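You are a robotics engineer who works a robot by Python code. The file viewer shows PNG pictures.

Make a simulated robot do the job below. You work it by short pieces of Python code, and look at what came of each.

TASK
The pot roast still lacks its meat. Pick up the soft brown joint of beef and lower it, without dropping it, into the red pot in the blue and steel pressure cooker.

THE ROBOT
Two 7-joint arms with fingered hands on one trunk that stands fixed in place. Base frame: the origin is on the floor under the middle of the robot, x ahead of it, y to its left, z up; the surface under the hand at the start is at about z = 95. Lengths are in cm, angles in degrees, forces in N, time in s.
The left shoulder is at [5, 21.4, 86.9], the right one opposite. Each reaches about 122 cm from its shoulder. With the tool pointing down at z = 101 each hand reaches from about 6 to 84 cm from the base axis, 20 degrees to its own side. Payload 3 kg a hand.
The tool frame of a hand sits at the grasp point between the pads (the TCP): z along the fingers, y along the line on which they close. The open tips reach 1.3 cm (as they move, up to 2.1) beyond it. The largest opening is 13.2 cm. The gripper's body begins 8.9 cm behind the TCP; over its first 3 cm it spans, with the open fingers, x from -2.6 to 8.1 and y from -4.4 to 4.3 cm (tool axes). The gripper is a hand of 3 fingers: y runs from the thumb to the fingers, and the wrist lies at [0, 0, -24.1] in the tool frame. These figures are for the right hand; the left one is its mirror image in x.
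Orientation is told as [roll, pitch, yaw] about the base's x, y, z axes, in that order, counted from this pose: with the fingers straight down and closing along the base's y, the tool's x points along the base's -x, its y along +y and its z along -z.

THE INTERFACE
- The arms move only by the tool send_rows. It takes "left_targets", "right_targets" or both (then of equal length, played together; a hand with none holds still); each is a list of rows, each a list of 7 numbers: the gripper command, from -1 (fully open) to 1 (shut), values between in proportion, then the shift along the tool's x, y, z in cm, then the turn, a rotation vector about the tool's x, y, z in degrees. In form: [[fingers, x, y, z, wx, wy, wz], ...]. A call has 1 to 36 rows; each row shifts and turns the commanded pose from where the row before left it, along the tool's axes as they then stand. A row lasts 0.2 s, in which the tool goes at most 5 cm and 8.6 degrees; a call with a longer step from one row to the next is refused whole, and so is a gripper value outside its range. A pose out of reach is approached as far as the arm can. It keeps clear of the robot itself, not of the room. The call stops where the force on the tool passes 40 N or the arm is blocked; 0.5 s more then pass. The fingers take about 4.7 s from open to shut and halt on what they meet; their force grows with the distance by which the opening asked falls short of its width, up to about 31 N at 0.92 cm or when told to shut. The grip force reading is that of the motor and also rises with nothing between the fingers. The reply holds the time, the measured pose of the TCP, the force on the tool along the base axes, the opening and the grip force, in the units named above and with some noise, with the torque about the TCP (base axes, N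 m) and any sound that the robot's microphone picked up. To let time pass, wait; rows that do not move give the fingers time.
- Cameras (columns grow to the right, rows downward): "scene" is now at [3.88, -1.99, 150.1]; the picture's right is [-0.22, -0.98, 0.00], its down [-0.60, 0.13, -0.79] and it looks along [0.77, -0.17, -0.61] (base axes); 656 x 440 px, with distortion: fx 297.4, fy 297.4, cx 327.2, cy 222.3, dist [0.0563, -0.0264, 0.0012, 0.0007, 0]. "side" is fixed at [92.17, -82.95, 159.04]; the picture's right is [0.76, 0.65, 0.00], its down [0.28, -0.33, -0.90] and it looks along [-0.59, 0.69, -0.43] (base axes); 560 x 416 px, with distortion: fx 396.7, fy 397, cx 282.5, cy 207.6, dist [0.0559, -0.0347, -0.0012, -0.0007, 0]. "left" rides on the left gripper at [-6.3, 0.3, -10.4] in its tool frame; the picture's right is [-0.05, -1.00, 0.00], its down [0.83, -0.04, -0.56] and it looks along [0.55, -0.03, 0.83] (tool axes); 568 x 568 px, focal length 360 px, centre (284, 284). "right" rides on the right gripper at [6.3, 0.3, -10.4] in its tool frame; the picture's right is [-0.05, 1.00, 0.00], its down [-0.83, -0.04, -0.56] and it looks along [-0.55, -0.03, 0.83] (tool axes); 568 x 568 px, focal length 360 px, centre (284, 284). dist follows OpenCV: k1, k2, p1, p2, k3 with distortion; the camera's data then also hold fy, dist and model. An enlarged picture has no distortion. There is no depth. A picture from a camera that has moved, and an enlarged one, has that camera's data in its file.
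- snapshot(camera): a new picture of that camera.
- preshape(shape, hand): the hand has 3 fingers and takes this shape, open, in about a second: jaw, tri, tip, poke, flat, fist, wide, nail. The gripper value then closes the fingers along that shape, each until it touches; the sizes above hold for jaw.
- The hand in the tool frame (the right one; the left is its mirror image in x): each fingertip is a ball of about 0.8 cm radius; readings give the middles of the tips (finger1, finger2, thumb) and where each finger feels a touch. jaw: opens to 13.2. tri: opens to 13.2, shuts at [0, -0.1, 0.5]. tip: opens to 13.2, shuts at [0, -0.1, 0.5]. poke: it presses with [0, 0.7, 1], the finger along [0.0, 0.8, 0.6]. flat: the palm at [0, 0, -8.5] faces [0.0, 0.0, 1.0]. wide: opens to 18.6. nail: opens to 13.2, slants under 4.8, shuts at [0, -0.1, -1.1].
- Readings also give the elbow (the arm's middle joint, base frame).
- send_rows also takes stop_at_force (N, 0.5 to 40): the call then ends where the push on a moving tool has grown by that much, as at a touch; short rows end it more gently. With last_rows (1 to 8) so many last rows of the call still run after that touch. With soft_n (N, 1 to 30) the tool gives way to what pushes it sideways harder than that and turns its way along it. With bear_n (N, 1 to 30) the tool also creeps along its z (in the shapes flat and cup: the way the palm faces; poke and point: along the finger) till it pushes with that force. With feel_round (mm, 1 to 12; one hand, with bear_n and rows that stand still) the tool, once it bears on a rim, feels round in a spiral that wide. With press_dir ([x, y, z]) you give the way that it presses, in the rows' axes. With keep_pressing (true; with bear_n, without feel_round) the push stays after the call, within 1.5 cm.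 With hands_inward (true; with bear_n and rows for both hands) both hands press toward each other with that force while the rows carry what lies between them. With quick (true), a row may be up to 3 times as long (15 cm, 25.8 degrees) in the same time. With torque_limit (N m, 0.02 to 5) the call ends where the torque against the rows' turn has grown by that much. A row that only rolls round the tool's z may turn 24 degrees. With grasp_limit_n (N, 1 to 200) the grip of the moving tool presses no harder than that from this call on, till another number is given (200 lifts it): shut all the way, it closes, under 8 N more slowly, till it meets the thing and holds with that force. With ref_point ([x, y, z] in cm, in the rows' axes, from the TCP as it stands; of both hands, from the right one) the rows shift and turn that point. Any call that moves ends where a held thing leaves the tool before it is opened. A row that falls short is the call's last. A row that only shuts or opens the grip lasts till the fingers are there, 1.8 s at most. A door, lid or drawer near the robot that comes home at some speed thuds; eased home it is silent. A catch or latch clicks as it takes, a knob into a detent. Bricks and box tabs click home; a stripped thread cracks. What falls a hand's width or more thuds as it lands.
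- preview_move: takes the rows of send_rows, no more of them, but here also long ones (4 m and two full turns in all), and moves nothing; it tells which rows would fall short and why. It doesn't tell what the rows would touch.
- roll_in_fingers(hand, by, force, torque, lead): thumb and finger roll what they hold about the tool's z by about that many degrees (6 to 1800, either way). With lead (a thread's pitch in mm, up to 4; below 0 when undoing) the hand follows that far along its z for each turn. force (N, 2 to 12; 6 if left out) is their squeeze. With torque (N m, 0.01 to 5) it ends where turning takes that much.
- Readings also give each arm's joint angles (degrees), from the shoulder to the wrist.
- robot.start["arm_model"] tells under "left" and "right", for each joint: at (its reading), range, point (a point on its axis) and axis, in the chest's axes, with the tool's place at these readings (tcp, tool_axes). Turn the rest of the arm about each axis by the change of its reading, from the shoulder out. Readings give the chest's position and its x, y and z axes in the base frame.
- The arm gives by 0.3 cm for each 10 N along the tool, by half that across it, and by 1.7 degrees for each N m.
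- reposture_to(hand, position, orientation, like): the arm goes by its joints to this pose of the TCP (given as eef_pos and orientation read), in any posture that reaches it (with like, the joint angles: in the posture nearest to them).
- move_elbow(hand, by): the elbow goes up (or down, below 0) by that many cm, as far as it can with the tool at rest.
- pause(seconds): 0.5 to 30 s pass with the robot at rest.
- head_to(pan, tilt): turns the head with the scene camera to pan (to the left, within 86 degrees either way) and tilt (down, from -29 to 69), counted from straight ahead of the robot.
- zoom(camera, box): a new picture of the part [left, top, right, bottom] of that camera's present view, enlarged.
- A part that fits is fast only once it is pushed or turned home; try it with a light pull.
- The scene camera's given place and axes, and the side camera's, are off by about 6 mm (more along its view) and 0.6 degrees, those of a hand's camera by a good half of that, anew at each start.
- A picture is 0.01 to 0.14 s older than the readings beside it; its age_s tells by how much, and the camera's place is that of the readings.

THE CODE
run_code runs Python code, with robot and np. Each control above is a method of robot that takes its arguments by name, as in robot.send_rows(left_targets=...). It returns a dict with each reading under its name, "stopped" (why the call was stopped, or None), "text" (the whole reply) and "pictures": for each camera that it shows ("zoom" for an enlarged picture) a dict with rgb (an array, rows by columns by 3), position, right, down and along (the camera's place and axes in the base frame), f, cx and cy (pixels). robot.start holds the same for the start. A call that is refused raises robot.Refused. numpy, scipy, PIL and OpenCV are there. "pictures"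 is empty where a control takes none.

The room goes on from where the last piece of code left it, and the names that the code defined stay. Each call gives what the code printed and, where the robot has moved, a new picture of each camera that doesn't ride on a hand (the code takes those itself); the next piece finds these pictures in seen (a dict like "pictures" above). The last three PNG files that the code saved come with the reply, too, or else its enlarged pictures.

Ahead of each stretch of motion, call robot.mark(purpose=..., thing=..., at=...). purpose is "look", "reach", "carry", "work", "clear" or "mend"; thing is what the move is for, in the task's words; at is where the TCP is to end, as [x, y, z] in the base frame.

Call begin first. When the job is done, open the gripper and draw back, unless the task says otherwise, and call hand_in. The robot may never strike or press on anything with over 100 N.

Request:
begin()

```text
The code runs in /workdir/runs/start0.
time: 0.0
left_eef_pos: [41.39, 21.25, 115.78]
left_orientation: [0.0, 0.0, 0.1]
left_contact_force: [0.4, 0.5, 0.0]
left_torque: [-0.02, 0.01, 0.0]
left_finger_gap: 13.22
left_grip_force: 0.2
left_shape: jaw
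left_fingertips: [[-1.22, 7.43, 0.55], [1.19, 7.42, 0.57], [-0.01, -7.46, 0.42]]
left_joint angles: [-0.5, -1.6, 0.4, 22.9, -0.7, 31.0, 90.5]
left_elbow: [16.88, 21.49, 149.48]
right_eef_pos: [41.37, -21.52, 115.93]
right_orientation: [0.1, 0.0, 0.0]
right_contact_force: [0.7, 0.5, 0.0]
right_torque: [0.01, 0.03, 0.01]
right_finger_gap: 13.18
right_grip_force: 0.1
right_shape: jaw
right_fingertips: [[1.19, 7.44, 0.51], [-1.17, 7.42, 0.53], [0.05, -7.51, 0.34]]
right_joint angles: [3.4, -1.6, -2.4, 22.9, 4.8, 31.0, -93.5]
right_elbow: [16.47, -20.07, 149.57]
chest position: [-0.08, 0.0, 95.36]
chest axes: [[1.0, 0.0, 0.0], [0.0, 1.0, 0.0], [0.0, 0.0, 1.0]]
head pan, tilt: [-12.6, 37.8]
at 0 s; pictures: scene, side
```

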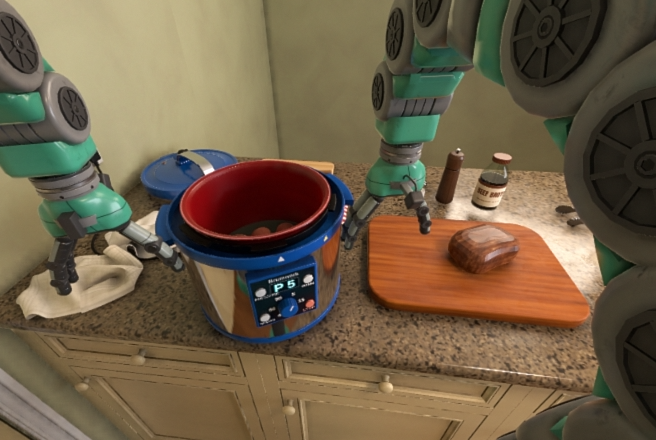

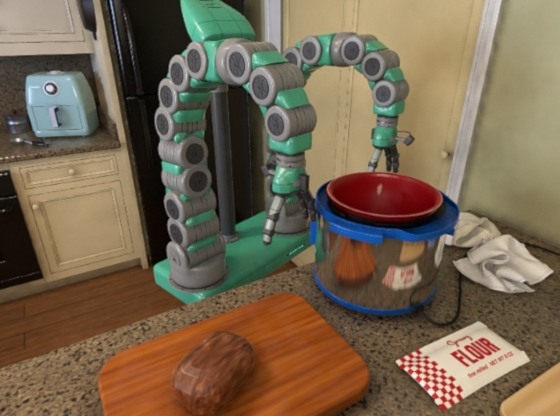

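```python
from PIL import Image
import cv2
S=robot.start
print(S.keys())
for k,p in S['pictures'].items(): print(k,{a:b for a,b in p.items() if a!='rgb'})
z1=robot.zoom(camera='scene',box=[420,195,540,295])
z2=robot.zoom(camera='side',box=[155,310,275,416])
z3=robot.zoom(camera='scene',box=[145,135,365,355])
for z in (z1,z2,z3):
    p=z['pictures']['zoom'];print(p['rgb'].shape,{a:b for a,b in p.items() if a!='rgb'})
print(S['arm_model'])
```

```text
dict_keys(['stopped', 'text', 'time', 'left_eef_pos', 'left_orientation', 'left_contact_force', 'left_torque', 'left_finger_gap', 'left_grip_force', 'left_shape', 'left_fingertips', 'left_joint angles', 'left_elbow', 'right_eef_pos', 'right_orientation', 'right_contact_force', 'right_torque', 'right_finger_gap', 'right_grip_force', 'right_shape', 'right_fingertips', 'right_joint angles', 'right_elbow', 'chest position', 'chest axes', 'head pan, tilt', 'pictures', 'arm_model'])
scene {'position': array([  3.88,  -1.99, 150.1 ]), 'right': array([-0.2187, -0.9758,  0.    ]), 'down': array([-0.5985,  0.1342, -0.7898]), 'along': array([ 0.7707, -0.1728, -0.6133]), 'f': 297.4, 'cx': 327.2, 'cy': 222.3, 'fy': 297.4, 'dist': array([ 0.0563, -0.0264,  0.0012,  0.0007,  0.    ]), 'model': 'radial', 'age_s': 0.14}
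right {'position': array([ 35.25, -20.96, 126.23]), 'right': array([ 0.0525,  0.9986, -0.0021]), 'down': array([ 0.8317, -0.0425,  0.5536]), 'along': array([ 0.5528, -0.0307, -0.8327]), 'f': 359.6, 'cx': 284.0, 'cy': 284.0, 'age_s': 0.116}
left {'position': array([ 47.83,  21.58, 126.31]), 'right': array([ 0.0511, -0.9987, -0.0013]), 'down': array([-0.8299, -0.0432,  0.5562]), 'along': array([-0.5556, -0.0274, -0.831 ]), 'f': 359.6, 'cx': 284.0, 'cy': 284.0, 'age_s': 0.136}
side {'position': array([ 92.17, -82.95, 159.04]), 'right': array([0.7601, 0.6498, 0.    ]), 'down': array([ 0.2794, -0.3268, -0.9029]), 'along': array([-0.5867,  0.6863, -0.4299]), 'f': 396.7, 'cx': 282.5, 'cy': 207.6, 'fy': 397.0, 'dist': array([ 0.0559, -0.0347, -0.0012, -0.0007,  0.    ]), 'model': 'radial', 'age_s': 0.137}
(444, 656, 3) {'position': array([  3.88,  -1.99, 150.1 ]), 'right': array([-0.2187, -0.9758,  0.    ]), 'down': array([-0.5985,  0.1342, -0.7898]), 'along': array([ 0.7707, -0.1728, -0.6133]), 'f': 1330.9, 'cx': -343.3, 'cy': 121.5, 'age_s': 0.14}
(414, 560, 3) {'position': array([ 92.17, -82.95, 159.04]), 'right': array([0.7601, 0.6498, 0.    ]), 'down': array([ 0.2794, -0.3268, -0.9029]), 'along': array([-0.5867,  0.6863, -0.4299]), 'f': 1571.0, 'cx': 544.8, 'cy': -402.4, 'age_s': 0.137}
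(444, 656, 3) {'position': array([  3.88,  -1.99, 150.1 ]), 'right': array([-0.2187, -0.9758,  0.    ]), 'down': array([-0.5985,  0.1342, -0.7898]), 'along': array([ 0.7707, -0.1728, -0.6133]), 'f': 605.6, 'cx': 472.1, 'cy': 176.8, 'age_s': 0.14}
{'left': {'at': [-0.51, -1.58, 0.36, 22.95, -0.72, 30.98, 90.54], 'range': [[-141.0, 141.0], [-24.0, 37.0], [-36.0, 36.0], [-17.0, 37.0], [-164.0, 164.0], [-39.0, 39.0], [-172.0, 172.0]], 'point': [[5.0, 21.38, -8.5], [4.38, 21.38, 15.14], [3.13, 21.44, 30.24], [16.68, 21.6, 53.99], [24.24, 21.53, 54.38], [41.36, 21.37, 44.65], [41.36, 21.37, 38.65]], 'axis': [[0.0, 0.0, 1.0], [0.0268, 2.9999, 0.0], [-1.9931, 0.0178, -0.1648], [0.04, 3.9995, -0.0505], [-0.9987, 0.0093, -0.0511], [0.0281, 2.9999, -0.0001], [0.0002, 0.0, 1.0]], 'slides': [False, False, False, False, False, False, False], 'tcp': [41.36, 21.37, 20.52], 'tool_axes': [[-1.0, 0.0, 0.0002], [0.0, 1.0, 0.0], [-0.0002, 0.0, -1.0]]}, 'right': {'at': [3.38, -1.61, -2.4, 22.94, 4.79, 31.03, -93.52], 'range': [[-141.0, 141.0], [-24.0, 37.0], [-36.0, 36.0], [-17.0, 37.0], [-164.0, 164.0], [-39.0, 39.0], [-172.0, 172.0]], 'point': [[5.0, -21.37, -8.5], [4.36, -21.34, 15.14], [3.11, -20.95, 30.23], [16.71, -19.86, 53.93], [24.26, -20.32, 54.34], [41.36, -21.38, 44.65], [41.36, -21.38, 38.65]], 'axis': [[0.0, 0.0, -1.0], [0.1771, 2.9948, 0.0], [1.9895, -0.1176, 0.1679], [0.2633, 3.9774, -0.3335], [0.9967, -0.0615, 0.0537], [0.1847, 2.9943, 0.0001], [-0.0002, 0.0, -1.0]], 'slides': [False, False, False, False, False, False, False], 'tcp': [41.36, -21.38, 20.51], 'tool_axes': [[-1.0, 0.0002, 0.0002], [0.0002, 1.0, 0.0], [-0.0002, 0.0, -1.0]]}}
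at 0 s; pictures: 002_zoom.png, 003_zoom.png, 004_zoom.png
```

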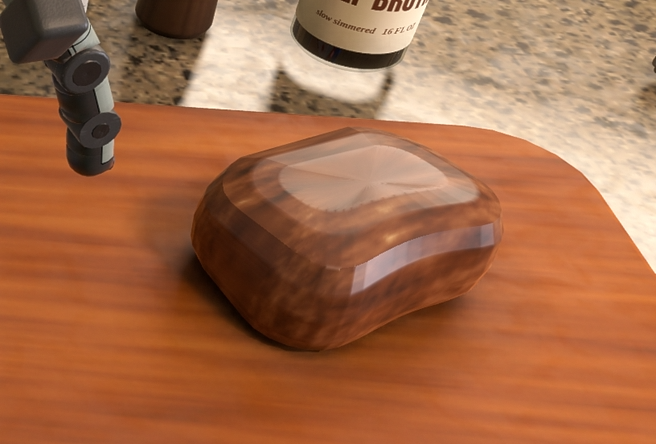

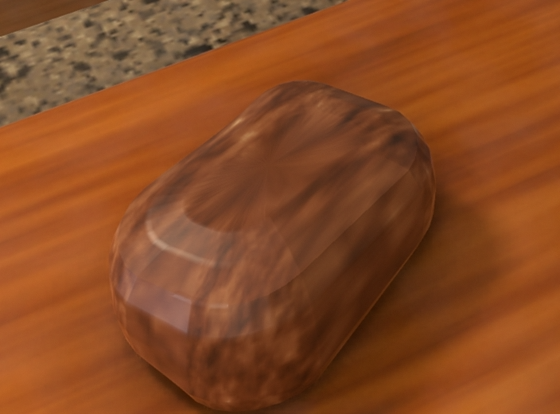

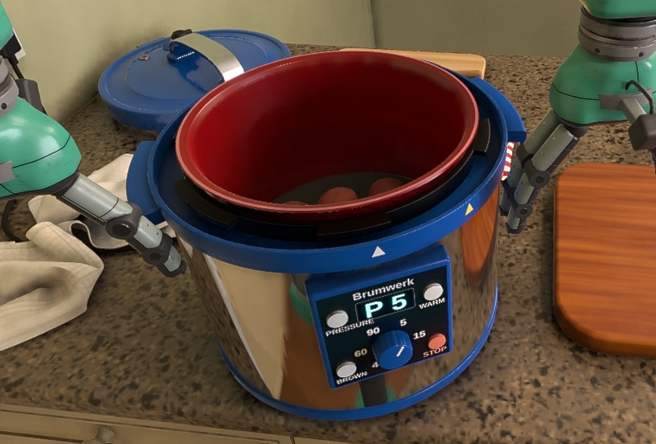

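```python
Z1,Z2,Z3=[z['pictures']['zoom'] for z in (z1,z2,z3)]
z4=robot.zoom(camera='side',box=[300,160,470,325]); Z4=z4['pictures']['zoom']
print({a:b for a,b in Z4.items() if a!='rgb'})
Image.fromarray(Z4['rgb']).resize((Z4['rgb'].shape[1]*2,Z4['rgb'].shape[0]*2),Image.LANCZOS).save('z4.png')
Image.fromarray(S['pictures']['right']['rgb']).save('r.png')
Image.fromarray(S['pictures']['left']['rgb']).save('l.png')
```

```text
{'position': array([ 92.17, -82.95, 159.04]), 'right': array([0.7601, 0.6498, 0.    ]), 'down': array([ 0.2794, -0.3268, -0.9029]), 'along': array([-0.5867,  0.6863, -0.4299]), 'f': 998.4, 'cx': 24.2, 'cy': 119.4, 'age_s': 0.137}
at 0 s; pictures: z4.png, r.png, l.png
```

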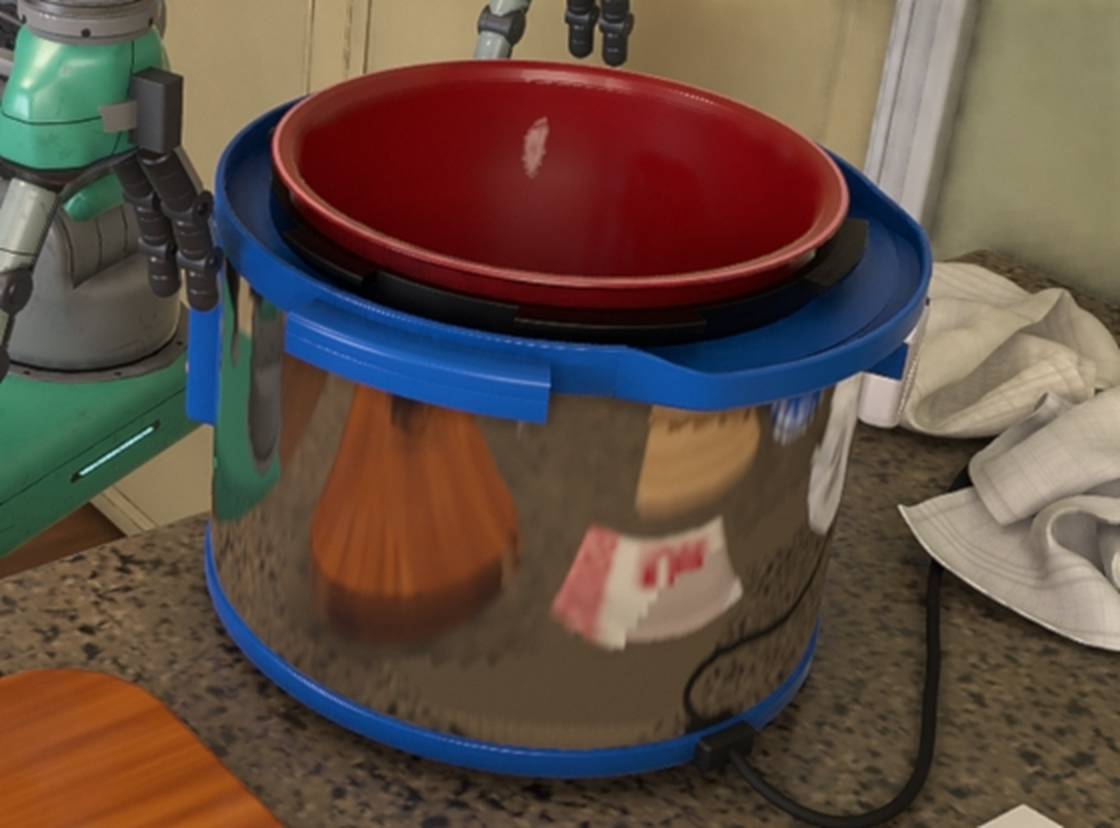

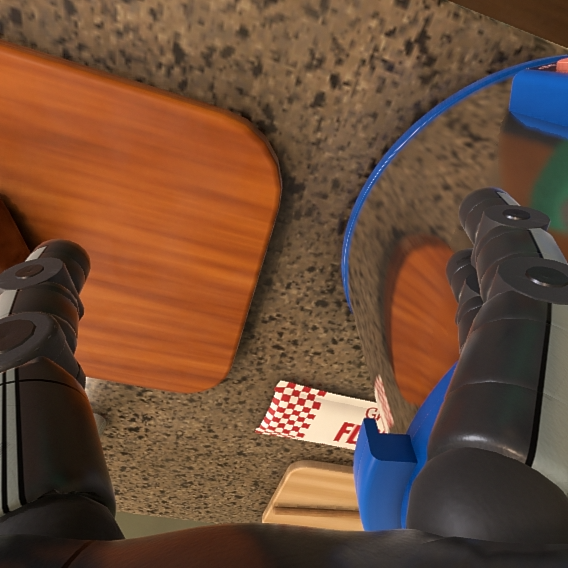

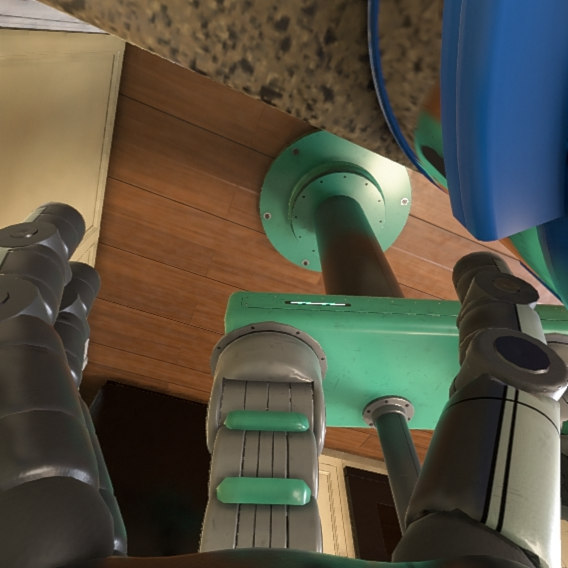

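```python
from scipy.optimize import least_squares
from scipy.spatial.transform import Rotation as Rot
def ray(p,u,v):
    x=(u-p['cx'])/p['f'];y=(v-p['cy'])/p.get('fy',p['f'])
    if 'dist' in p:
        K=np.array([[p['f'],0,p['cx']],[0,p.get('fy',p['f']),p['cy']],[0,0,1]])
        x,y=cv2.undistortPoints(np.array([[[u,v]]],float),K,np.array(p['dist'],float))[0,0]
    d=np.array(p['right'])*x+np.array(p['down'])*y+np.array(p['along'])
    return np.array(p['position'],float),d/np.linalg.norm(d)
def onz(p,u,v,z):
    o,d=ray(p,u,v);return o+d*(z-o[2])/d[2]
def proj(p,P):
    P=np.atleast_2d(P)-p['position']
    x=P@p['right'];y=P@p['down'];z=P@p['along'];x=x/z;y=y/z
    if 'dist' in p:
        k1,k2,p1,p2,k3=p['dist'];r=x*x+y*y;s=1+k1*r+k2*r*r+k3*r**3
        x,y=x*s+2*p1*x*y+p2*(r+2*x*x),y*s+p1*(r+2*y*y)+2*p2*x*y
    return np.c_[x*p['f']+p['cx'],y*p.get('fy',p['f'])+p['cy']]
def tri(*obs):
    A=np.zeros((3,3));b=np.zeros(3);rs=[]
    for p,u,v in obs:
        o,d=ray(p,u,v);M=np.eye(3)-np.outer(d,d);A+=M;b+=M@o;rs.append((o,M))
    X=np.linalg.solve(A,b);return X,[round(float(np.linalg.norm(M@(X-o))),2) for o,M in rs]
z5=robot.zoom(camera='scene',box=[170,150,340,255]); Z5=z5['pictures']['zoom']
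Image.fromarray(Z5['rgb']).resize((Z5['rgb'].shape[1]*2,Z5['rgb'].shape[0]*2),Image.LANCZOS).save('z5.png')
Image.fromarray(Z1['rgb']).resize((Z1['rgb'].shape[1]*2,Z1['rgb'].shape[0]*2),Image.LANCZOS).save('z1.png')
Image.fromarray(Z2['rgb']).resize((Z2['rgb'].shape[1]*2,Z2['rgb'].shape[0]*2),Image.LANCZOS).save('z2.png')
print(tri((Z1,368,180),(Z2,268,168)))
```

```text
(array([ 47.81906854, -50.35625693, 104.6608602 ]), [0.11, 0.11])
at 0 s; pictures: z5.png, z1.png, z2.png
```

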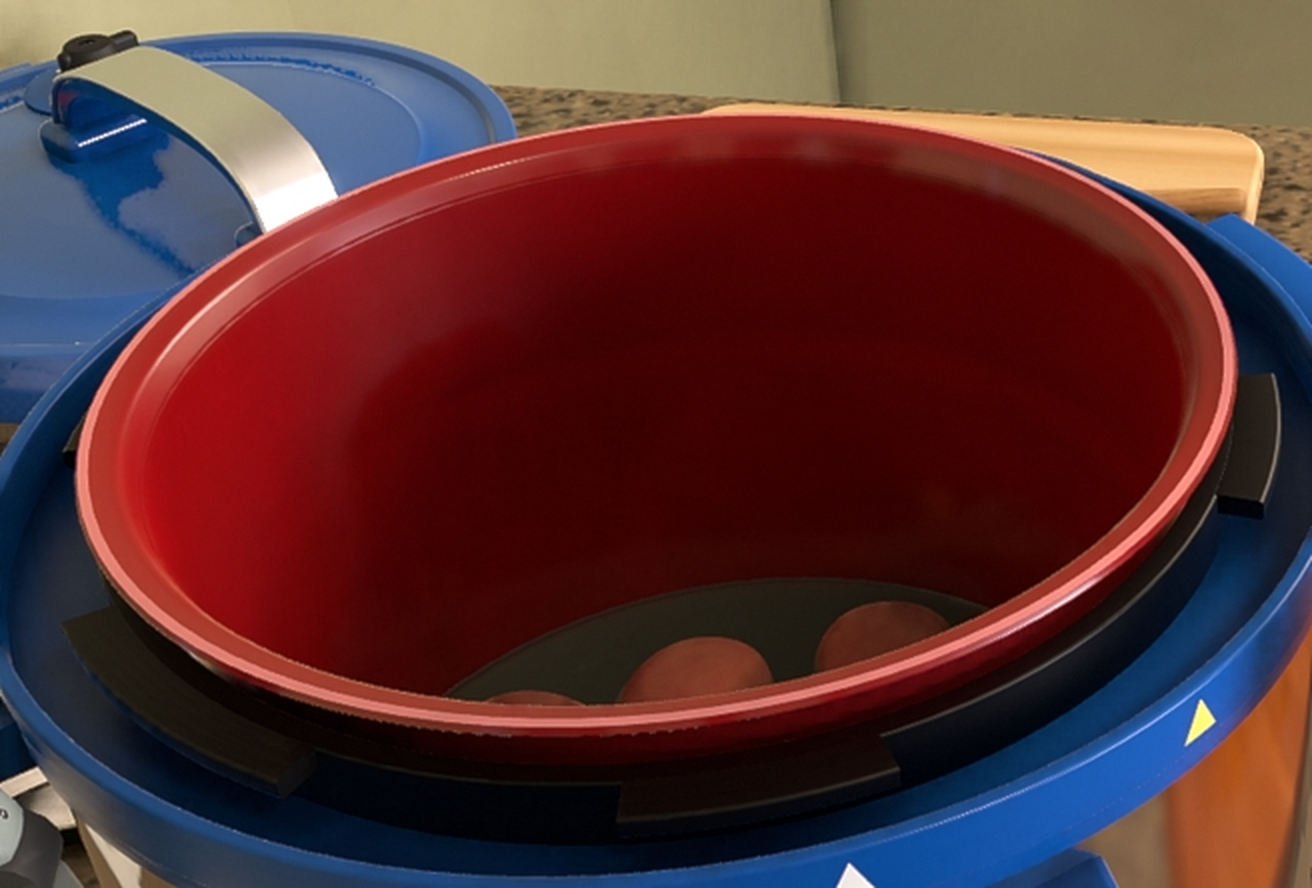

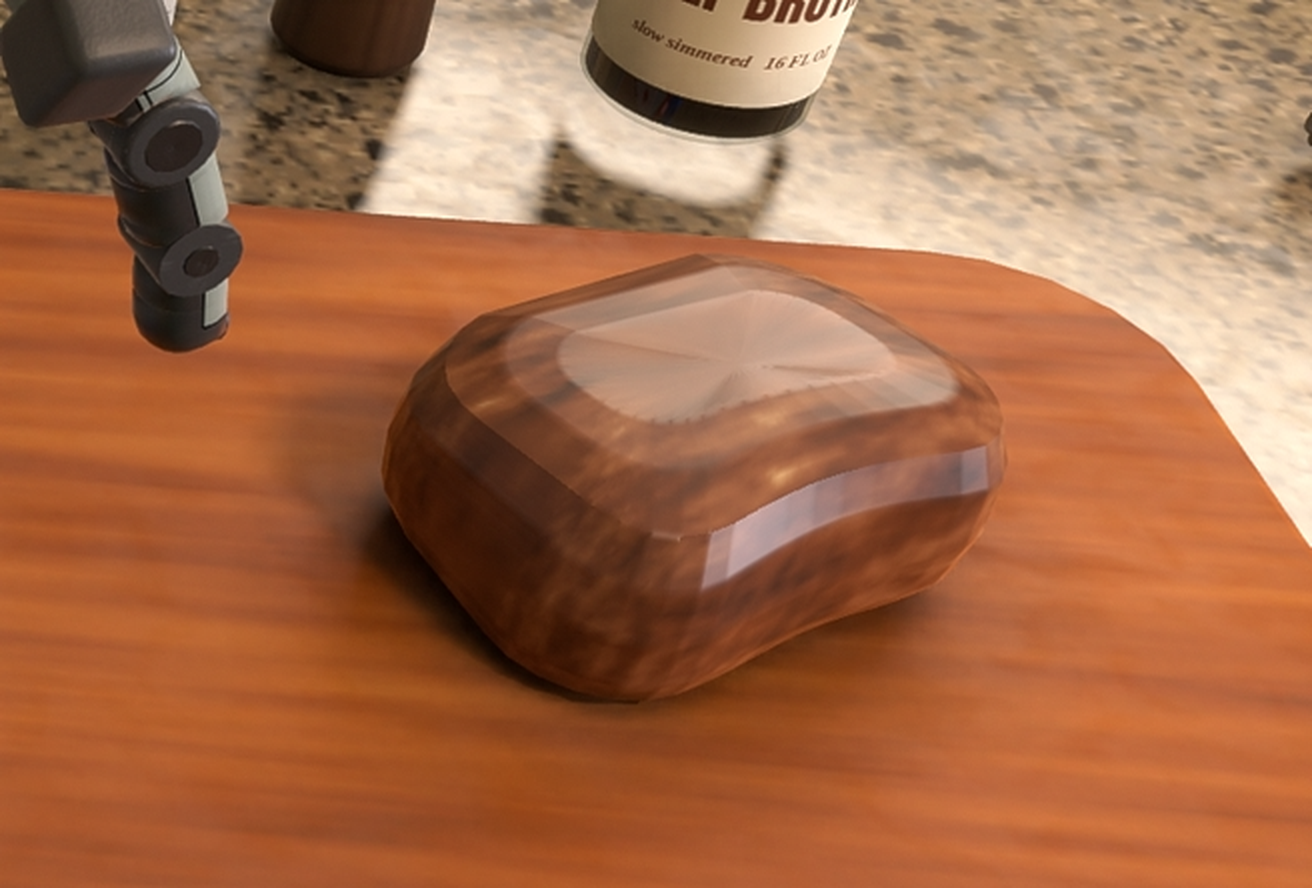

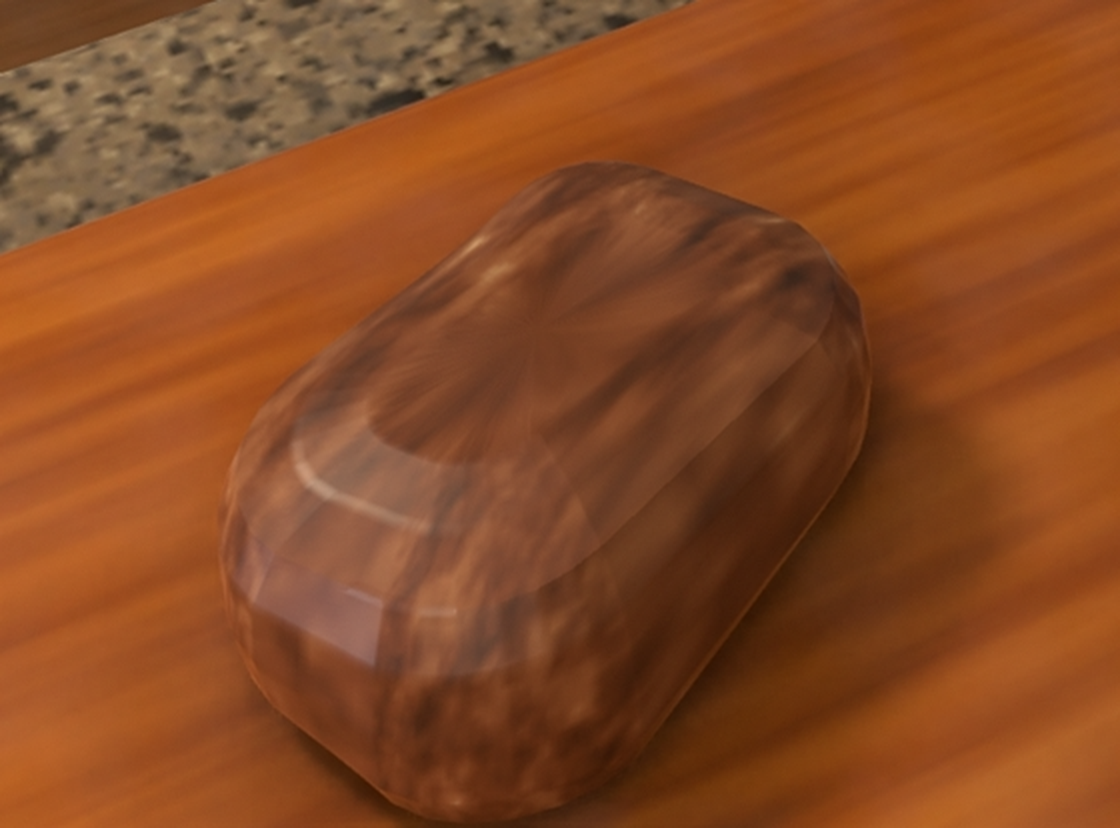

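```python
rimS=np.array([(82,480),(110,390),(200,285),(340,198),(520,140),(750,115),(950,135),(1100,190),(1200,280),(1230,370),(1200,465),(1100,560),(950,645),(780,700),(600,720),(420,712),(260,675),(140,600),(95,540)])/2
rimD=np.array([(277,150),(300,105),(380,72),(500,61),(620,72),(740,108),(820,155),(845,200),(820,243),(740,273),(620,284),(500,271),(380,237),(300,190)])/2
def res(x):
    r=[]
    for p,pts in ((Z5,rimS),(Z4,rimD)):
        for u,v in pts:
            P=onz(p,u,v,x[2]); r.append(np.hypot(P[0]-x[0],P[1]-x[1])-x[3])
    return r
f=least_squares(res,[50,0,120,12]);print(f.x,np.round(f.fun,2))
for p,pts in ((Z5,rimS),(Z4,rimD)):
  for z in (f.x[2]-1,f.x[2],f.x[2]+1):
    g=least_squares(lambda x:[np.hypot(*(onz(p,u,v,z)[:2]-x[:2]))-x[2] for u,v in pts],[50,0,12]);print(z,g.x,np.std(g.fun))
pot=f.x
# inner wall top
for u,v in [(143,480),(1185,370),(750,158)]:
    P=onz(Z5,u/2,v/2,pot[2]-0.8);print('inner',np.hypot(*(P[:2]-pot[:2])))
# liquid edge
for z in (100,102,104,106,108):
    print(z,[round(float(np.hypot(*(onz(Z5,u/2,v/2,z)[:2]-pot[:2]))),1) for u,v in [(450,690),(560,628),(680,590),(800,578),(900,585),(985,607)]])
# beef silhouettes
bS=np.array([(382,470),(392,420),(420,368),(480,315),(600,280),(700,254),(760,258),(850,292),(970,362),(1000,400),(1006,460),(985,530),(940,585),(660,698),(600,700),(510,660),(440,585),(395,520)])/2
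bD=np.array([(220,520),(235,450),(265,400),(545,175),(600,161),(660,172),(800,222),(855,290),(872,370),(862,450),(750,615),(620,775),(540,815),(460,822),(390,802),(275,710),(240,650),(222,580)])/2
def model(x):
    cx,cy,zb,h,a,b,yaw,e1,e2=x
    t=np.linspace(0,2*np.pi,100,endpoint=False);ph=np.linspace(-np.pi/2,np.pi/2,41)
    sp=lambda v,e:np.sign(v)*abs(v)**e
    T,P=np.meshgrid(t,ph)
    X=a*sp(np.cos(P),e1)*sp(np.cos(T),e2);Y=b*sp(np.cos(P),e1)*sp(np.sin(T),e2);Z=h/2*sp(np.sin(P),e1)+zb+h/2
    c,s=np.cos(yaw),np.sin(yaw)
    return np.c_[(cx+c*X-s*Y).ravel(),(cy+s*X+c*Y).ravel(),Z.ravel()]
ang=np.linspace(0,2*np.pi,36,endpoint=False);D=np.c_[np.cos(ang),np.sin(ang)]
def rb(x):
    M=model(x);r=[]
    for p,pts in ((Z1,bS),(Z2,bD)):
        r+=list((proj(p,M)@D.T).max(0)-(pts@D.T).max(0))
    return r
fb=least_squares(rb,[48,-50,97.5,7,7,5,-1,0.5,0.5]);print(fb.x,np.degrees(fb.x[6]),np.std(fb.fun))
for p,pts in ((Z1,[(560,350),(600,405),(665,422),(760,397),(880,378),(893,355),(810,300),(750,290),(600,322)]),(Z2,[(368,410),(400,450),(470,465),(530,435)])):
    print([np.round(onz(p,u/2,v/2,104.6)[:2],1).tolist() for u,v in pts])
sc=S['pictures']['scene'];sd=S['pictures']['side'];rc=S['pictures']['right']
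print('board corners',tri((sc,374,297),(sd,291,294),(rc,262,135)),tri((sc,372,218),(sd,368,383),(rc,218,385)))
print('pepper',onz(sc,444,200,95),'bottle',onz(sc,485,205,95))
```

```text
[ 52.52091179   0.42087503 120.86281902  13.1806423 ] [-0.31 -0.52 -0.58 -0.42 -0.4  -0.39 -0.26 -0.12  0.03  0.26  0.32  0.14
  0.14  0.17 -0.   -0.09 -0.08 -0.2  -0.23 -0.3  -0.05  0.28  0.51  0.59
  0.26  0.43  0.57  0.63  0.42  0.24 -0.16 -0.43 -0.41]
119.86281902143313 [53.91589184  0.24588851 13.46908146] 0.07140886247723624
120.86281902143313 [52.26111153  0.17194351 13.0236338 ] 0.06904723814036916
121.86281902143313 [50.60633121  0.0979985  12.57818614] 0.0666856138035018
119.86281902143313 [51.73638767  2.99492058 13.72077795] 0.1813805350756409
120.86281902143313 [52.76845817  0.80117109 13.37055424] 0.17675078554938248
121.86281902143313 [53.80052869 -1.3925784  13.02033052] 0.17212103602312842
inner 11.800966115978255
inner 12.37217617986381
inner 11.75146023998966
100 [17.7, 18.5, 18.9, 18.8, 18.4, 17.8]
102 [15.3, 15.9, 16.2, 16.1, 15.9, 15.5]
104 [13.0, 13.3, 13.5, 13.5, 13.4, 13.2]
106 [10.9, 10.8, 10.8, 10.9, 11.0, 11.1]
108 [9.0, 8.3, 8.1, 8.3, 8.7, 9.3]
[ 48.03527982 -50.35944651  97.00321379   7.39909624   7.50038391
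   5.37220255  -1.41385034   0.48464349   0.57677353] -81.0076575721154 2.5685705090430955
[[49.3, -46.0], [47.1, -45.8], [46.2, -47.0], [46.5, -50.0], [46.5, -53.5], [47.2, -54.5], [49.7, -53.9], [50.5, -52.6], [50.1, -47.8]]
[[46.5, -54.2], [48.0, -54.5], [49.5, -53.8], [49.8, -52.4]]
board corners (array([ 41.65071282, -21.70643659,  97.50356821]), [0.84, 0.72, 1.52]) (array([ 69.52418356, -30.83393897,  96.56941725]), [0.63, 0.48, 0.17])
pepper [ 76.44481728 -57.90920738  95.        ] bottle [ 70.92761043 -69.04151987  95.        ]
at 0 s; pictures: none, as the robot has not moved
```

```python
print('handle near corner',tri((Z4,287/2,320/2),(rc,370,447)))
for u,v in [(287,320),(420,357),(550,385)]: print(onz(Z4,u/2,v/2,116))
R0=np.diag([-1.,1,-1])
def RR(o): return Rot.from_euler('xyz',o,degrees=True).as_matrix()@R0
def mkrows(p0,o0,poses):
    rows=[];p=np.array(p0,float);R=RR(o0)
    for g,P,O in poses:
        Rn=RR(O);d=R.T@(np.array(P)-p);w=Rot.from_matrix(R.T@Rn).as_rotvec(degrees=True)
        rows.append([float(g),*map(float,d),*map(float,w)]);p=np.array(P,float);R=Rn
    return rows
def bez(C,t):
    C=[np.array(c,float) for c in C]
    while len(C)>1: C=[a*(1-t)+b*t for a,b in zip(C[:-1],C[1:])]
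    return C[0]
def trap(t,a=0.25):
    t=np.clip(t,0,1);v=1/(1-a)
    return v*t*t/(2*a) if t<a else (1-v*(1-t)**2/(2*a) if t>1-a else v*(t-a/2))
def along(C,n,a=0.25):
    ts=np.linspace(0,1,400);P=np.array([bez(C,t) for t in ts]);s=np.r_[0,np.cumsum(np.linalg.norm(np.diff(P,axis=0),axis=1))]
    return [bez(C,np.interp(trap(i/n,a)*s[-1],s,ts)) for i in range(1,n+1)]
p0=np.array(S['right_eef_pos']);o0=S['right_orientation']
pre=np.array([48.1,-50.3,110.5])
n=16
PP=along([p0,[41,-36,116],[48.1,-50.3,118],pre],n)
poses=[(-1,P,[0,0,-81*trap((i+1-3)/(n-3),0.2)]) for i,P in enumerate(PP)]
for g,P,O in poses:
    tip=P+RR(O)@np.array([-1.2,7.4,.5]);print(np.round(P,1),round(O[2]),np.round(tip,1),round(np.hypot(*(tip[:2]-pot[:2])),1))
rows1=mkrows(p0,o0,poses)
print(robot.preview_move(right_targets=rows1)['text'])
test=[(-1,pre,[0,0,-81]),(-1,[48.1,-50.3,100],[0,0,-81]),(1,[48.1,-45,120],[0,0,-81]),(1,[50,-28,129],[0,0,-81]),(1,[52.4,0.3,129],[0,0,-81]),(1,[52.4,0.3,108],[0,0,-81])]
print(robot.preview_move(right_targets=mkrows(p0,o0,test))['text'])
```

```text
handle near corner (array([ 49.65472272, -17.7353276 , 117.85526108]), [0.59, 0.59])
[ 47.479259  -13.7106215 116.       ]
[ 53.9953554  -12.79248168 116.        ]
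[ 59.60376024 -11.31003061 116.        ]
[ 41.4 -21.9 115.9] 0 [ 42.6 -14.5 115.4] 17.9
[ 41.4 -22.9 115.9] 0 [ 42.6 -15.5 115.4] 18.8
[ 41.4 -24.6 116. ] 0 [ 42.6 -17.2 115.5] 20.2
[ 41.6 -26.9 116. ] -1 [ 42.9 -19.6 115.5] 22.2
[ 41.9 -29.6 116.1] -6 [ 43.8 -22.4 115.6] 24.4
[ 42.3 -32.3 116.2] -13 [ 45.2 -25.3 115.7] 26.8
[ 42.8 -34.9 116.2] -21 [ 46.6 -28.4 115.7] 29.5
[ 43.5 -37.5 116.2] -29 [ 48.1 -31.6 115.7] 32.4
[ 44.2 -40.1 116.1] -37 [ 49.6 -34.9 115.6] 35.5
[ 45.1 -42.7 115.9] -44 [ 51.1 -38.3 115.4] 38.7
[ 46.  -45.2 115.5] -52 [ 52.5 -41.6 115. ] 42.1
[ 46.9 -47.6 114.6] -60 [ 53.9 -44.9 114.1] 45.4
[ 47.7 -49.4 113.3] -68 [ 55.  -47.7 112.8] 48.2
[ 48.  -50.1 111.8] -75 [ 55.5 -49.4 111.3] 49.9
[ 48.1 -50.3 110.8] -80 [ 55.6 -50.1 110.3] 50.6
[ 48.1 -50.3 110.5] -81 [ 55.6 -50.3 110. ] 50.8
every row is in reach
right fingertips at the last pose, as now bent (base frame): [[55.2, -47.8, 110.0], [55.6, -50.2, 110.0], [40.7, -51.3, 110.1]]
right hand would fall short: row 4, 5, 6 (row 4: joint 6 at its end (1 is at the shoulder); short by 8.1 cm and 0.0 degrees; another posture of the arm reaches the last pose)
right fingertips at the last pose, as now bent (base frame): [[59.5, 2.8, 107.4], [59.9, 0.4, 107.4], [45.0, -0.7, 107.5]]
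at 0 s; pictures: scene, side
```

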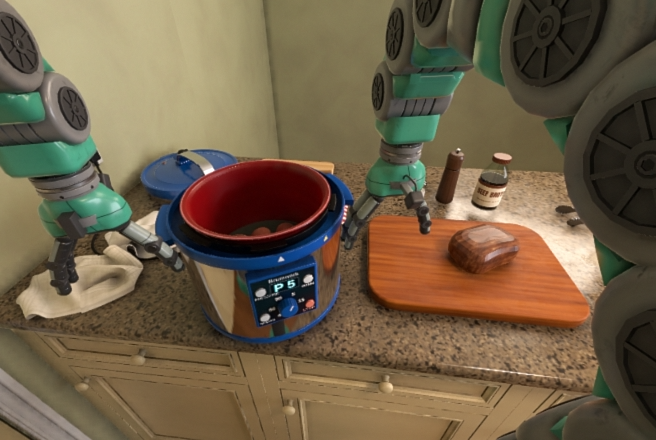

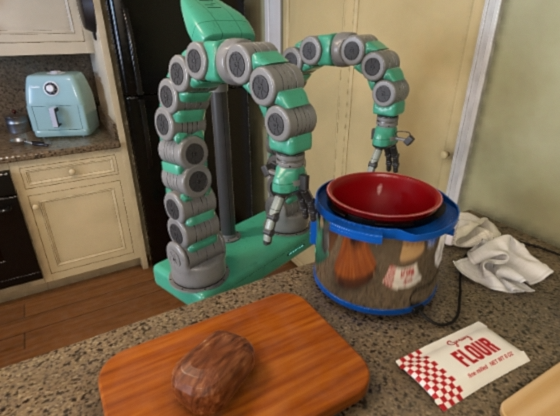

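```python
sh=np.array([5,-21.4])
def ori(P,yaw,lean):
    d=np.array(P[:2])-sh;d/=np.linalg.norm(d)
    ax=np.array([d[1],-d[0],0]) # turns -z toward d
    R=Rot.from_rotvec(ax*np.radians(lean))*Rot.from_euler('z',yaw,degrees=True)
    return R.as_euler('xyz',degrees=True)
print(RR(ori([52,0],-81,10))[:,2])
for H in (127,129):
  for lean in (0,5,10,15,20):
    test=[(-1,pre,[0,0,-81]),(-1,[48.1,-50.3,100],[0,0,-81])]+[(1,P,ori(P,-81,l)) for P,l in (([48.1,-45,120],lean*.7),([50,-28,H],lean),([52.4,0.3,H],lean),([52.4,0.3,118],lean*.3),([52.4,0.3,108],0))]
    print(H,lean,robot.preview_move(right_targets=mkrows(p0,o0,test))['text'].split('\n')[0])
for H in (112,114,116,118,120,122):
    print(H,robot.preview_move(right_targets=mkrows(p0,o0,[(-1,pre,[0,0,-81]),(1,[52.4,0.3,110],[0,0,-81]),(1,[52.4,0.3,H],[0,0,-81])]))['text'].split('\n')[0])
```

```text
[ 0.15803739  0.07195745 -0.98480775]
127 0 right hand would fall short: row 4, 5 (row 4: joint 6 at its end (1 is at the shoulder); short by 4.2 cm and 0.0 degrees; another posture of the arm reaches the last pose)
127 5 right hand would fall short: row 5 (row 5: joint 6 at its end (1 is at the shoulder); short by 3.9 cm and 0.0 degrees; another posture of the arm reaches the last pose)
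127 10 every row is in reach
127 15 every row is in reach
127 20 every row is in reach
129 0 right hand would fall short: row 4, 5, 6 (row 4: joint 6 at its end (1 is at the shoulder); short by 8.1 cm and 0.0 degrees; another posture of the arm reaches the last pose)
129 5 right hand would fall short: row 4, 5 (row 4: joint 6 at its end (1 is at the shoulder); short by 0.5 cm and 0.0 degrees; another posture of the arm reaches the last pose)
129 10 every row is in reach
129 15 every row is in reach
129 20 every row is in reach
112 every row is in reach
114 every row is in reach
116 every row is in reach
118 every row is in reach
120 every row is in reach
122 every row is in reach
at 0 s; pictures: scene, side
```

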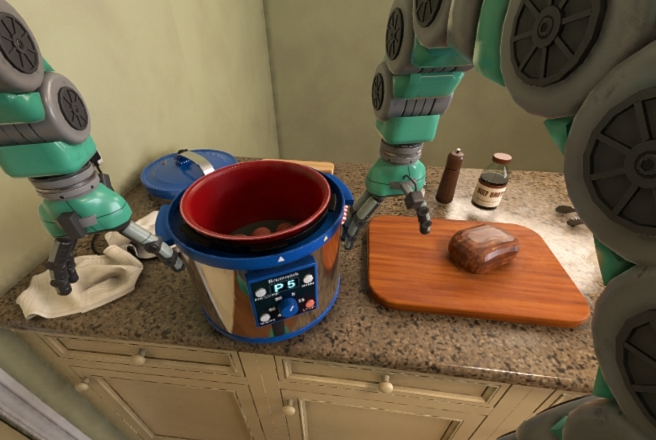

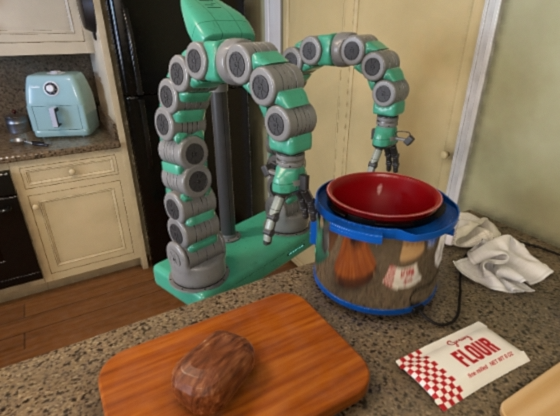

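```python
robot.mark(purpose='reach',thing='soft brown joint of beef',at=[48.1,-50.3,100.3])
r=robot.send_rows(right_targets=rows1)
def show(r):
    print(r['stopped']);print('\n'.join(l for l in r['text'].split('\n') if not l.startswith(('left','chest','head'))))
show(r)
H1=robot.snapshot(camera='right')['pictures']['right']
from scipy.spatial import ConvexHull
im=H1['rgb'].copy();q=proj(H1,model(fb.x));cv2.polylines(im,[q[ConvexHull(q).vertices].astype(np.int32)],True,(0,255,0),1)
Image.fromarray(im).resize((1136,1136),Image.LANCZOS).save('h1.png')
```

```text
None
time: 3.6
right_eef_pos: [48.01, -50.33, 110.37]
right_orientation: [0.0, -0.1, -81.1]
right_contact_force: [0.1, -0.1, -0.5]
right_torque: [-0.01, -0.01, -0.02]
right_finger_gap: 13.18
right_grip_force: 0.1
right_shape: jaw
right_fingertips: [[1.19, 7.44, 0.51], [-1.17, 7.42, 0.53], [0.05, -7.51, 0.34]]
right_joint angles: [36.6, 6.1, -1.9, 17.8, 3.6, 30.1, -44.2]
right_elbow: [28.27, -36.22, 144.63]
right joints allow a turn about the tool's z of: [230.0, -140.0]
at 4 s; pictures: scene, side, h1.png
```

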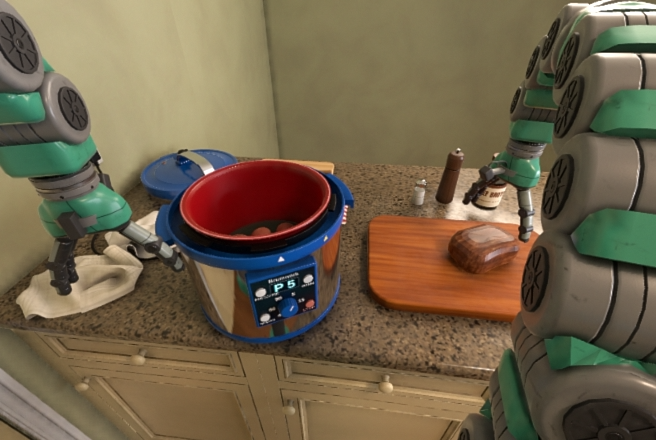

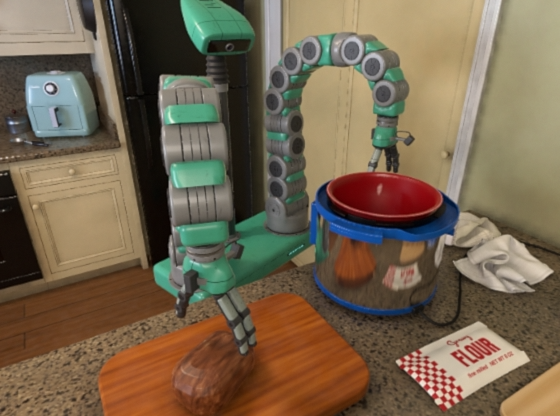

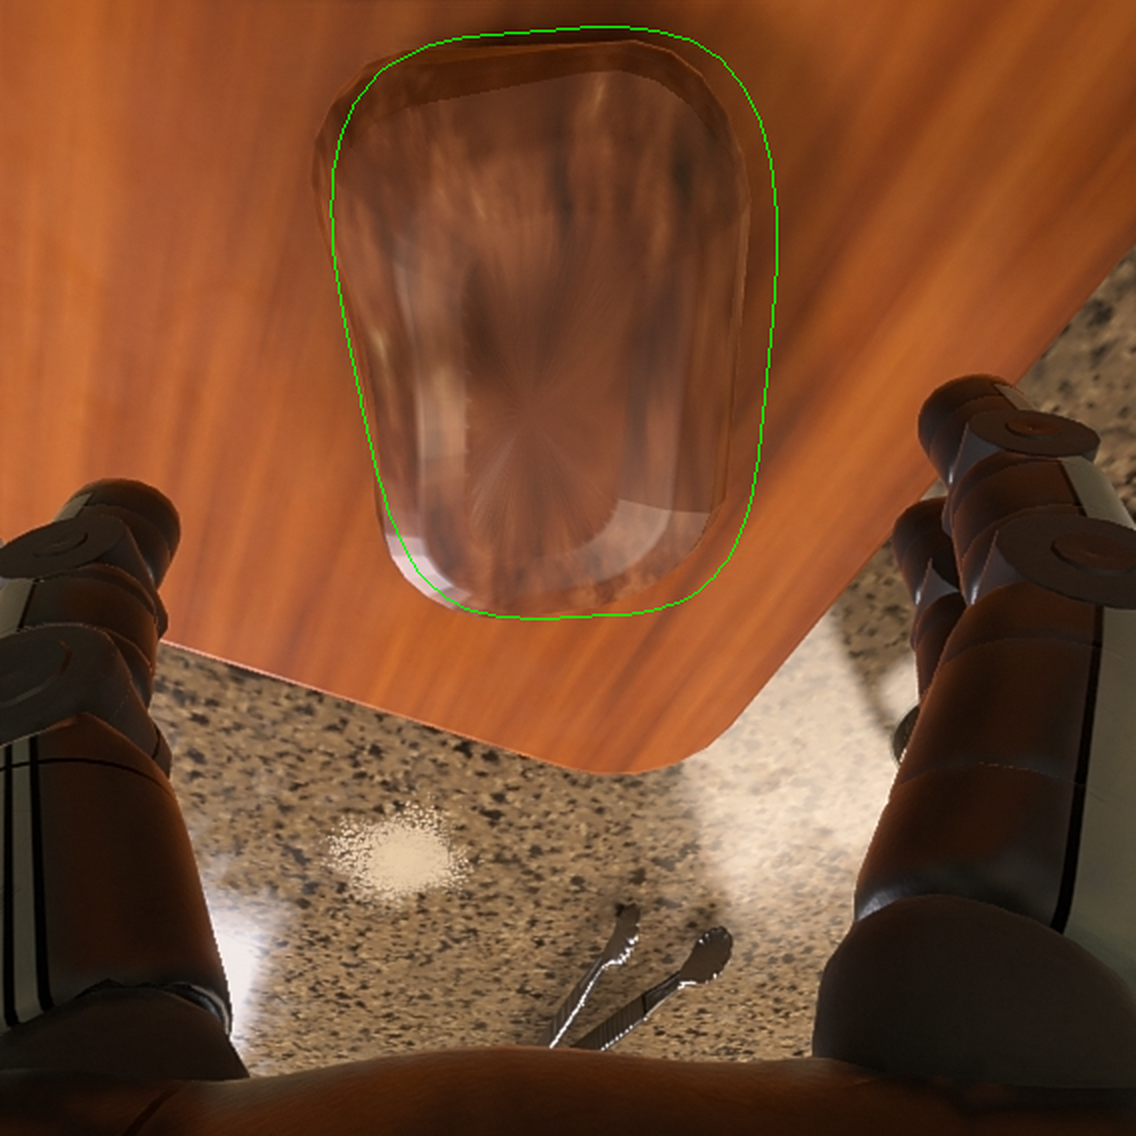

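```python
pc=np.array(r['right_eef_pos']);oc=r['right_orientation'];Rc=RR(oc)
print(tri((Z1,368,180),(Z2,268,168),(H1,531/2,417/2)))
out=[(310,180),(320,130),(365,65),(440,45),(630,40),(700,78),(745,160),(750,210),(738,350),(725,500),(690,570),(600,608),(500,617),(430,600),(387,545),(375,470),(360,380),(335,280)]
for u,v in out:
    P=onz(H1,u/2,v/2,100.9);print((u,v),np.round(Rc.T@(P-pc),1)[:2])
z6=robot.zoom(camera='side',box=[130,240,310,416])
```

```text
(array([ 47.59774869, -50.32736247, 104.67868232]), [0.26, 0.13, 0.3])
(310, 180) [ 4.9 -5.9]
(320, 130) [ 5.9 -5.4]
(365, 65) [ 7.1 -4.1]
(440, 45) [ 7.4 -2.3]
(630, 40) [7.2 1.9]
(700, 78) [6.5 3.5]
(745, 160) [4.8 4.7]
(750, 210) [3.7 4.9]
(738, 350) [0.2 4.9]
(725, 500) [-4.5  4.8]
(690, 570) [-7.1  3.9]
(600, 608) [-8.6  0.8]
(500, 617) [-8.8 -2.7]
(430, 600) [-7.9 -5. ]
(387, 545) [-5.6 -6. ]
(375, 470) [-2.9 -5.9]
(360, 380) [-0.1 -5.7]
(335, 280) [ 2.6 -5.8]
at 4 s; pictures: 030_zoom.png
```

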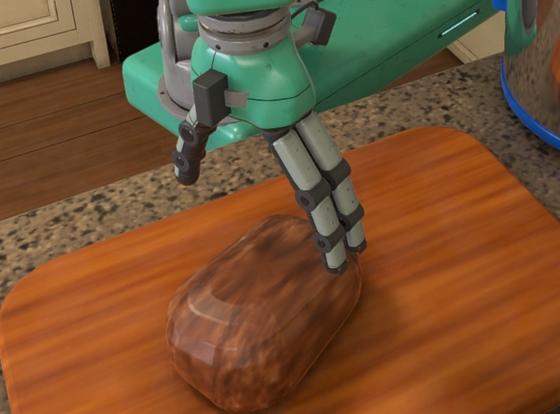

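```python
def ontool(p,u,v,pc,Rc,x):
    o,d=ray(p,u,v);o=Rc.T@(o-pc);d=Rc.T@d;return o+d*(x-o[0])/d[0]
for u,v in [(62,545),(15,668)]: print('thumb',ontool(H1,u/2,v/2,pc,Rc,1.0))
for u,v in [(1030,430),(1090,552)]: print('finger',ontool(H1,u/2,v/2,pc,Rc,2.2))
for u,v in [(200,262),(173,145)]: print('thumb scene',ontool(Z1,u/2,v/2,p0,RR(o0),1.0))
for u,v in [(180,320),(133,300),(120,225),(108,160),(90,125)]: print('thumb inner',ontool(Z1,u/2,v/2,p0,RR(o0),0.0))
for u,v in [(180,520),(165,610),(155,680),(172,760),(230,1020)]: print('thumb inner h',ontool(H1,u/2,v/2,pc,Rc,-0.3))
```

```text
thumb [ 1.         -7.56591477 -1.02429349]
thumb [ 1.         -6.41390749 -3.90985408]
finger [ 2.2         6.6309147  -1.15377637]
finger [ 2.2         5.6429183  -4.18972665]
thumb scene [ 1.         -6.60765951 -1.61867749]
thumb scene [ 1.         -5.36762981 -4.65713569]
thumb inner [ 0.         -7.2133093   0.77738073]
thumb inner [ 0.         -6.00763691  0.03413725]
thumb inner [ 0.         -5.30561487 -2.00821156]
thumb inner [ 0.         -4.70938142 -3.69892404]
thumb inner [ 0.         -4.15162674 -4.61730379]
thumb inner h [-0.3        -7.56802903  2.00119678]
thumb inner h [-0.3        -6.42709758 -1.03930403]
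thumb inner h [-0.3        -5.76291244 -2.74411865]
thumb inner h [-0.3        -4.80746069 -4.26063794]
thumb inner h [-0.3        -2.85201515 -7.32514802]
at 4 s; pictures: none, as the robot has not moved
```

```python
G=pc+Rc@np.array([-0.05,-0.4,0]);G[2]=101.1
PP=along([pc,[G[0],G[1],107],G],6,0.3)
robot.mark(purpose='reach',thing='soft brown joint of beef',at=[float(v) for v in G])
r=robot.send_rows(right_targets=mkrows(pc,oc,[(-1,P,oc) for P in PP]))
show(r)
if r['stopped'] is None and np.linalg.norm(r['right_contact_force'])<3:
    r=robot.send_rows(right_targets=[[1,0,0,0,0,0,0]],grasp_limit_n=24)
    show(r)
H2=robot.snapshot(camera='right')['pictures']['right'];Image.fromarray(H2['rgb']).save('h2.png')
z6=robot.zoom(camera='side',box=[140,280,300,416]);Image.fromarray(z6['pictures']['zoom']['rgb']).save('z6.png')
```

```text
None
time: 5.3
right_eef_pos: [47.61, -50.29, 101.11]
right_orientation: [-0.1, 0.0, -81.0]
right_contact_force: [0.2, -1.4, 0.1]
right_torque: [0.02, 0.01, -0.01]
right_finger_gap: 13.18
right_grip_force: 0.1
right_shape: jaw
right_fingertips: [[1.19, 7.44, 0.51], [-1.17, 7.42, 0.53], [0.05, -7.51, 0.34]]
right_joint angles: [35.8, 6.4, -1.5, 22.0, 3.0, 24.2, -44.6]
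right_elbow: [29.54, -37.39, 141.27]
right joints allow a turn about the tool's z of: [240.0, -150.0]
None
time: 8.8
right_eef_pos: [47.66, -50.25, 101.16]
right_orientation: [0.0, -0.1, -81.0]
right_contact_force: [1.3, 1.0, -0.1]
right_mean force: [1.66, 0.48, -0.07]
right_torque: [0.01, -0.01, -0.02]
right_finger_gap: 8.18
right_grip_force: 23.9
right_shape: jaw
right_fingertips: [[1.21, 4.8, 0.53], [-1.2, 4.95, 0.63], [-0.04, -4.38, 0.39]]
right_joint angles: [35.7, 6.4, -1.5, 22.0, 3.0, 24.2, -44.6]
right_elbow: [29.78, -37.45, 141.55]
right joints allow a turn about the tool's z of: [240.0, -150.0]
at 9 s; pictures: scene, side, h2.png, z6.png
```

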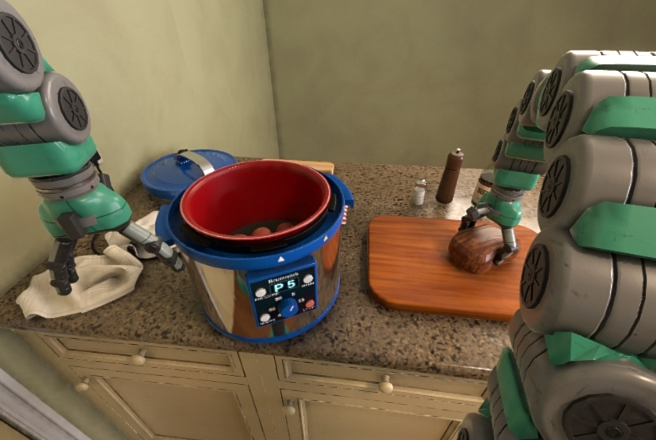

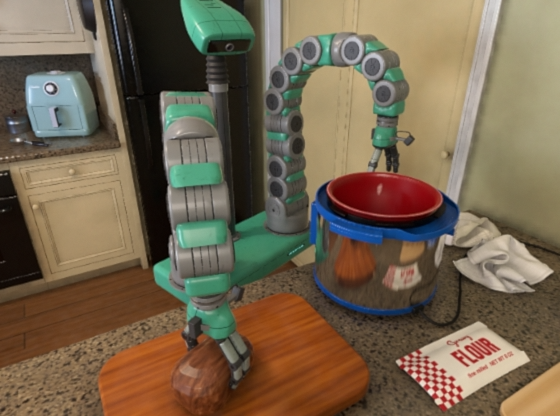

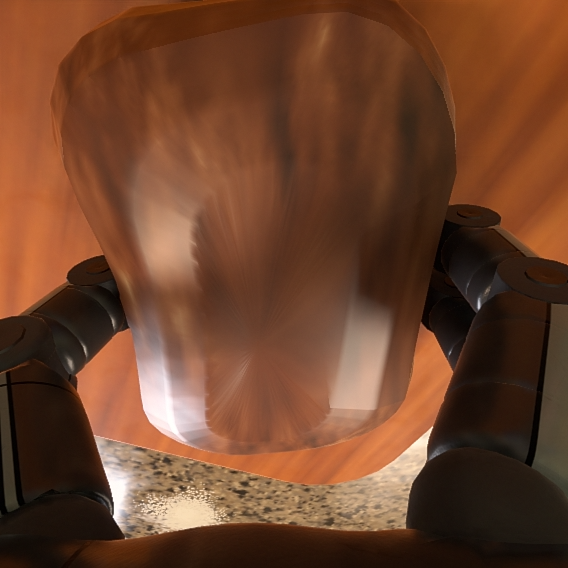

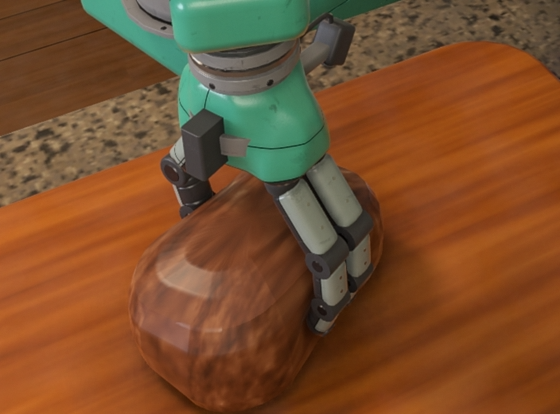

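```python
pc=np.array(r['right_eef_pos']);oc=r['right_orientation']
L=pc+[0,0.3,6]
robot.mark(purpose='carry',thing='soft brown joint of beef',at=[52.4,0.3,110.5])
r=robot.send_rows(right_targets=mkrows(pc,oc,[(1,P,oc) for P in along([pc,pc+[0,0,3],L],5,0.35)]))
show(r)
H3=robot.snapshot(camera='right')['pictures']['right'];Image.fromarray(H3['rgb']).save('h3.png')
z6=robot.zoom(camera='side',box=[120,260,300,416]);Image.fromarray(z6['pictures']['zoom']['rgb']).save('z6.png')
```

```text
None
time: 10.3
right_eef_pos: [47.67, -49.94, 107.36]
right_orientation: [0.0, 0.0, -81.0]
right_contact_force: [-0.1, -0.9, -10.4]
right_torque: [0.06, -0.03, 0.02]
right_finger_gap: 6.43
right_grip_force: 24.2
right_shape: jaw
right_fingertips: [[1.21, 4.11, 0.5], [-1.22, 4.25, 0.66], [-0.03, -4.0, 0.28]]
right_joint angles: [35.5, 5.9, -1.3, 19.6, 2.6, 27.9, -44.0]
right_elbow: [28.44, -36.42, 143.83]
right joints allow a turn about the tool's z of: [230.0, -140.0]
at 10 s; pictures: scene, side, h3.png, z6.png
```

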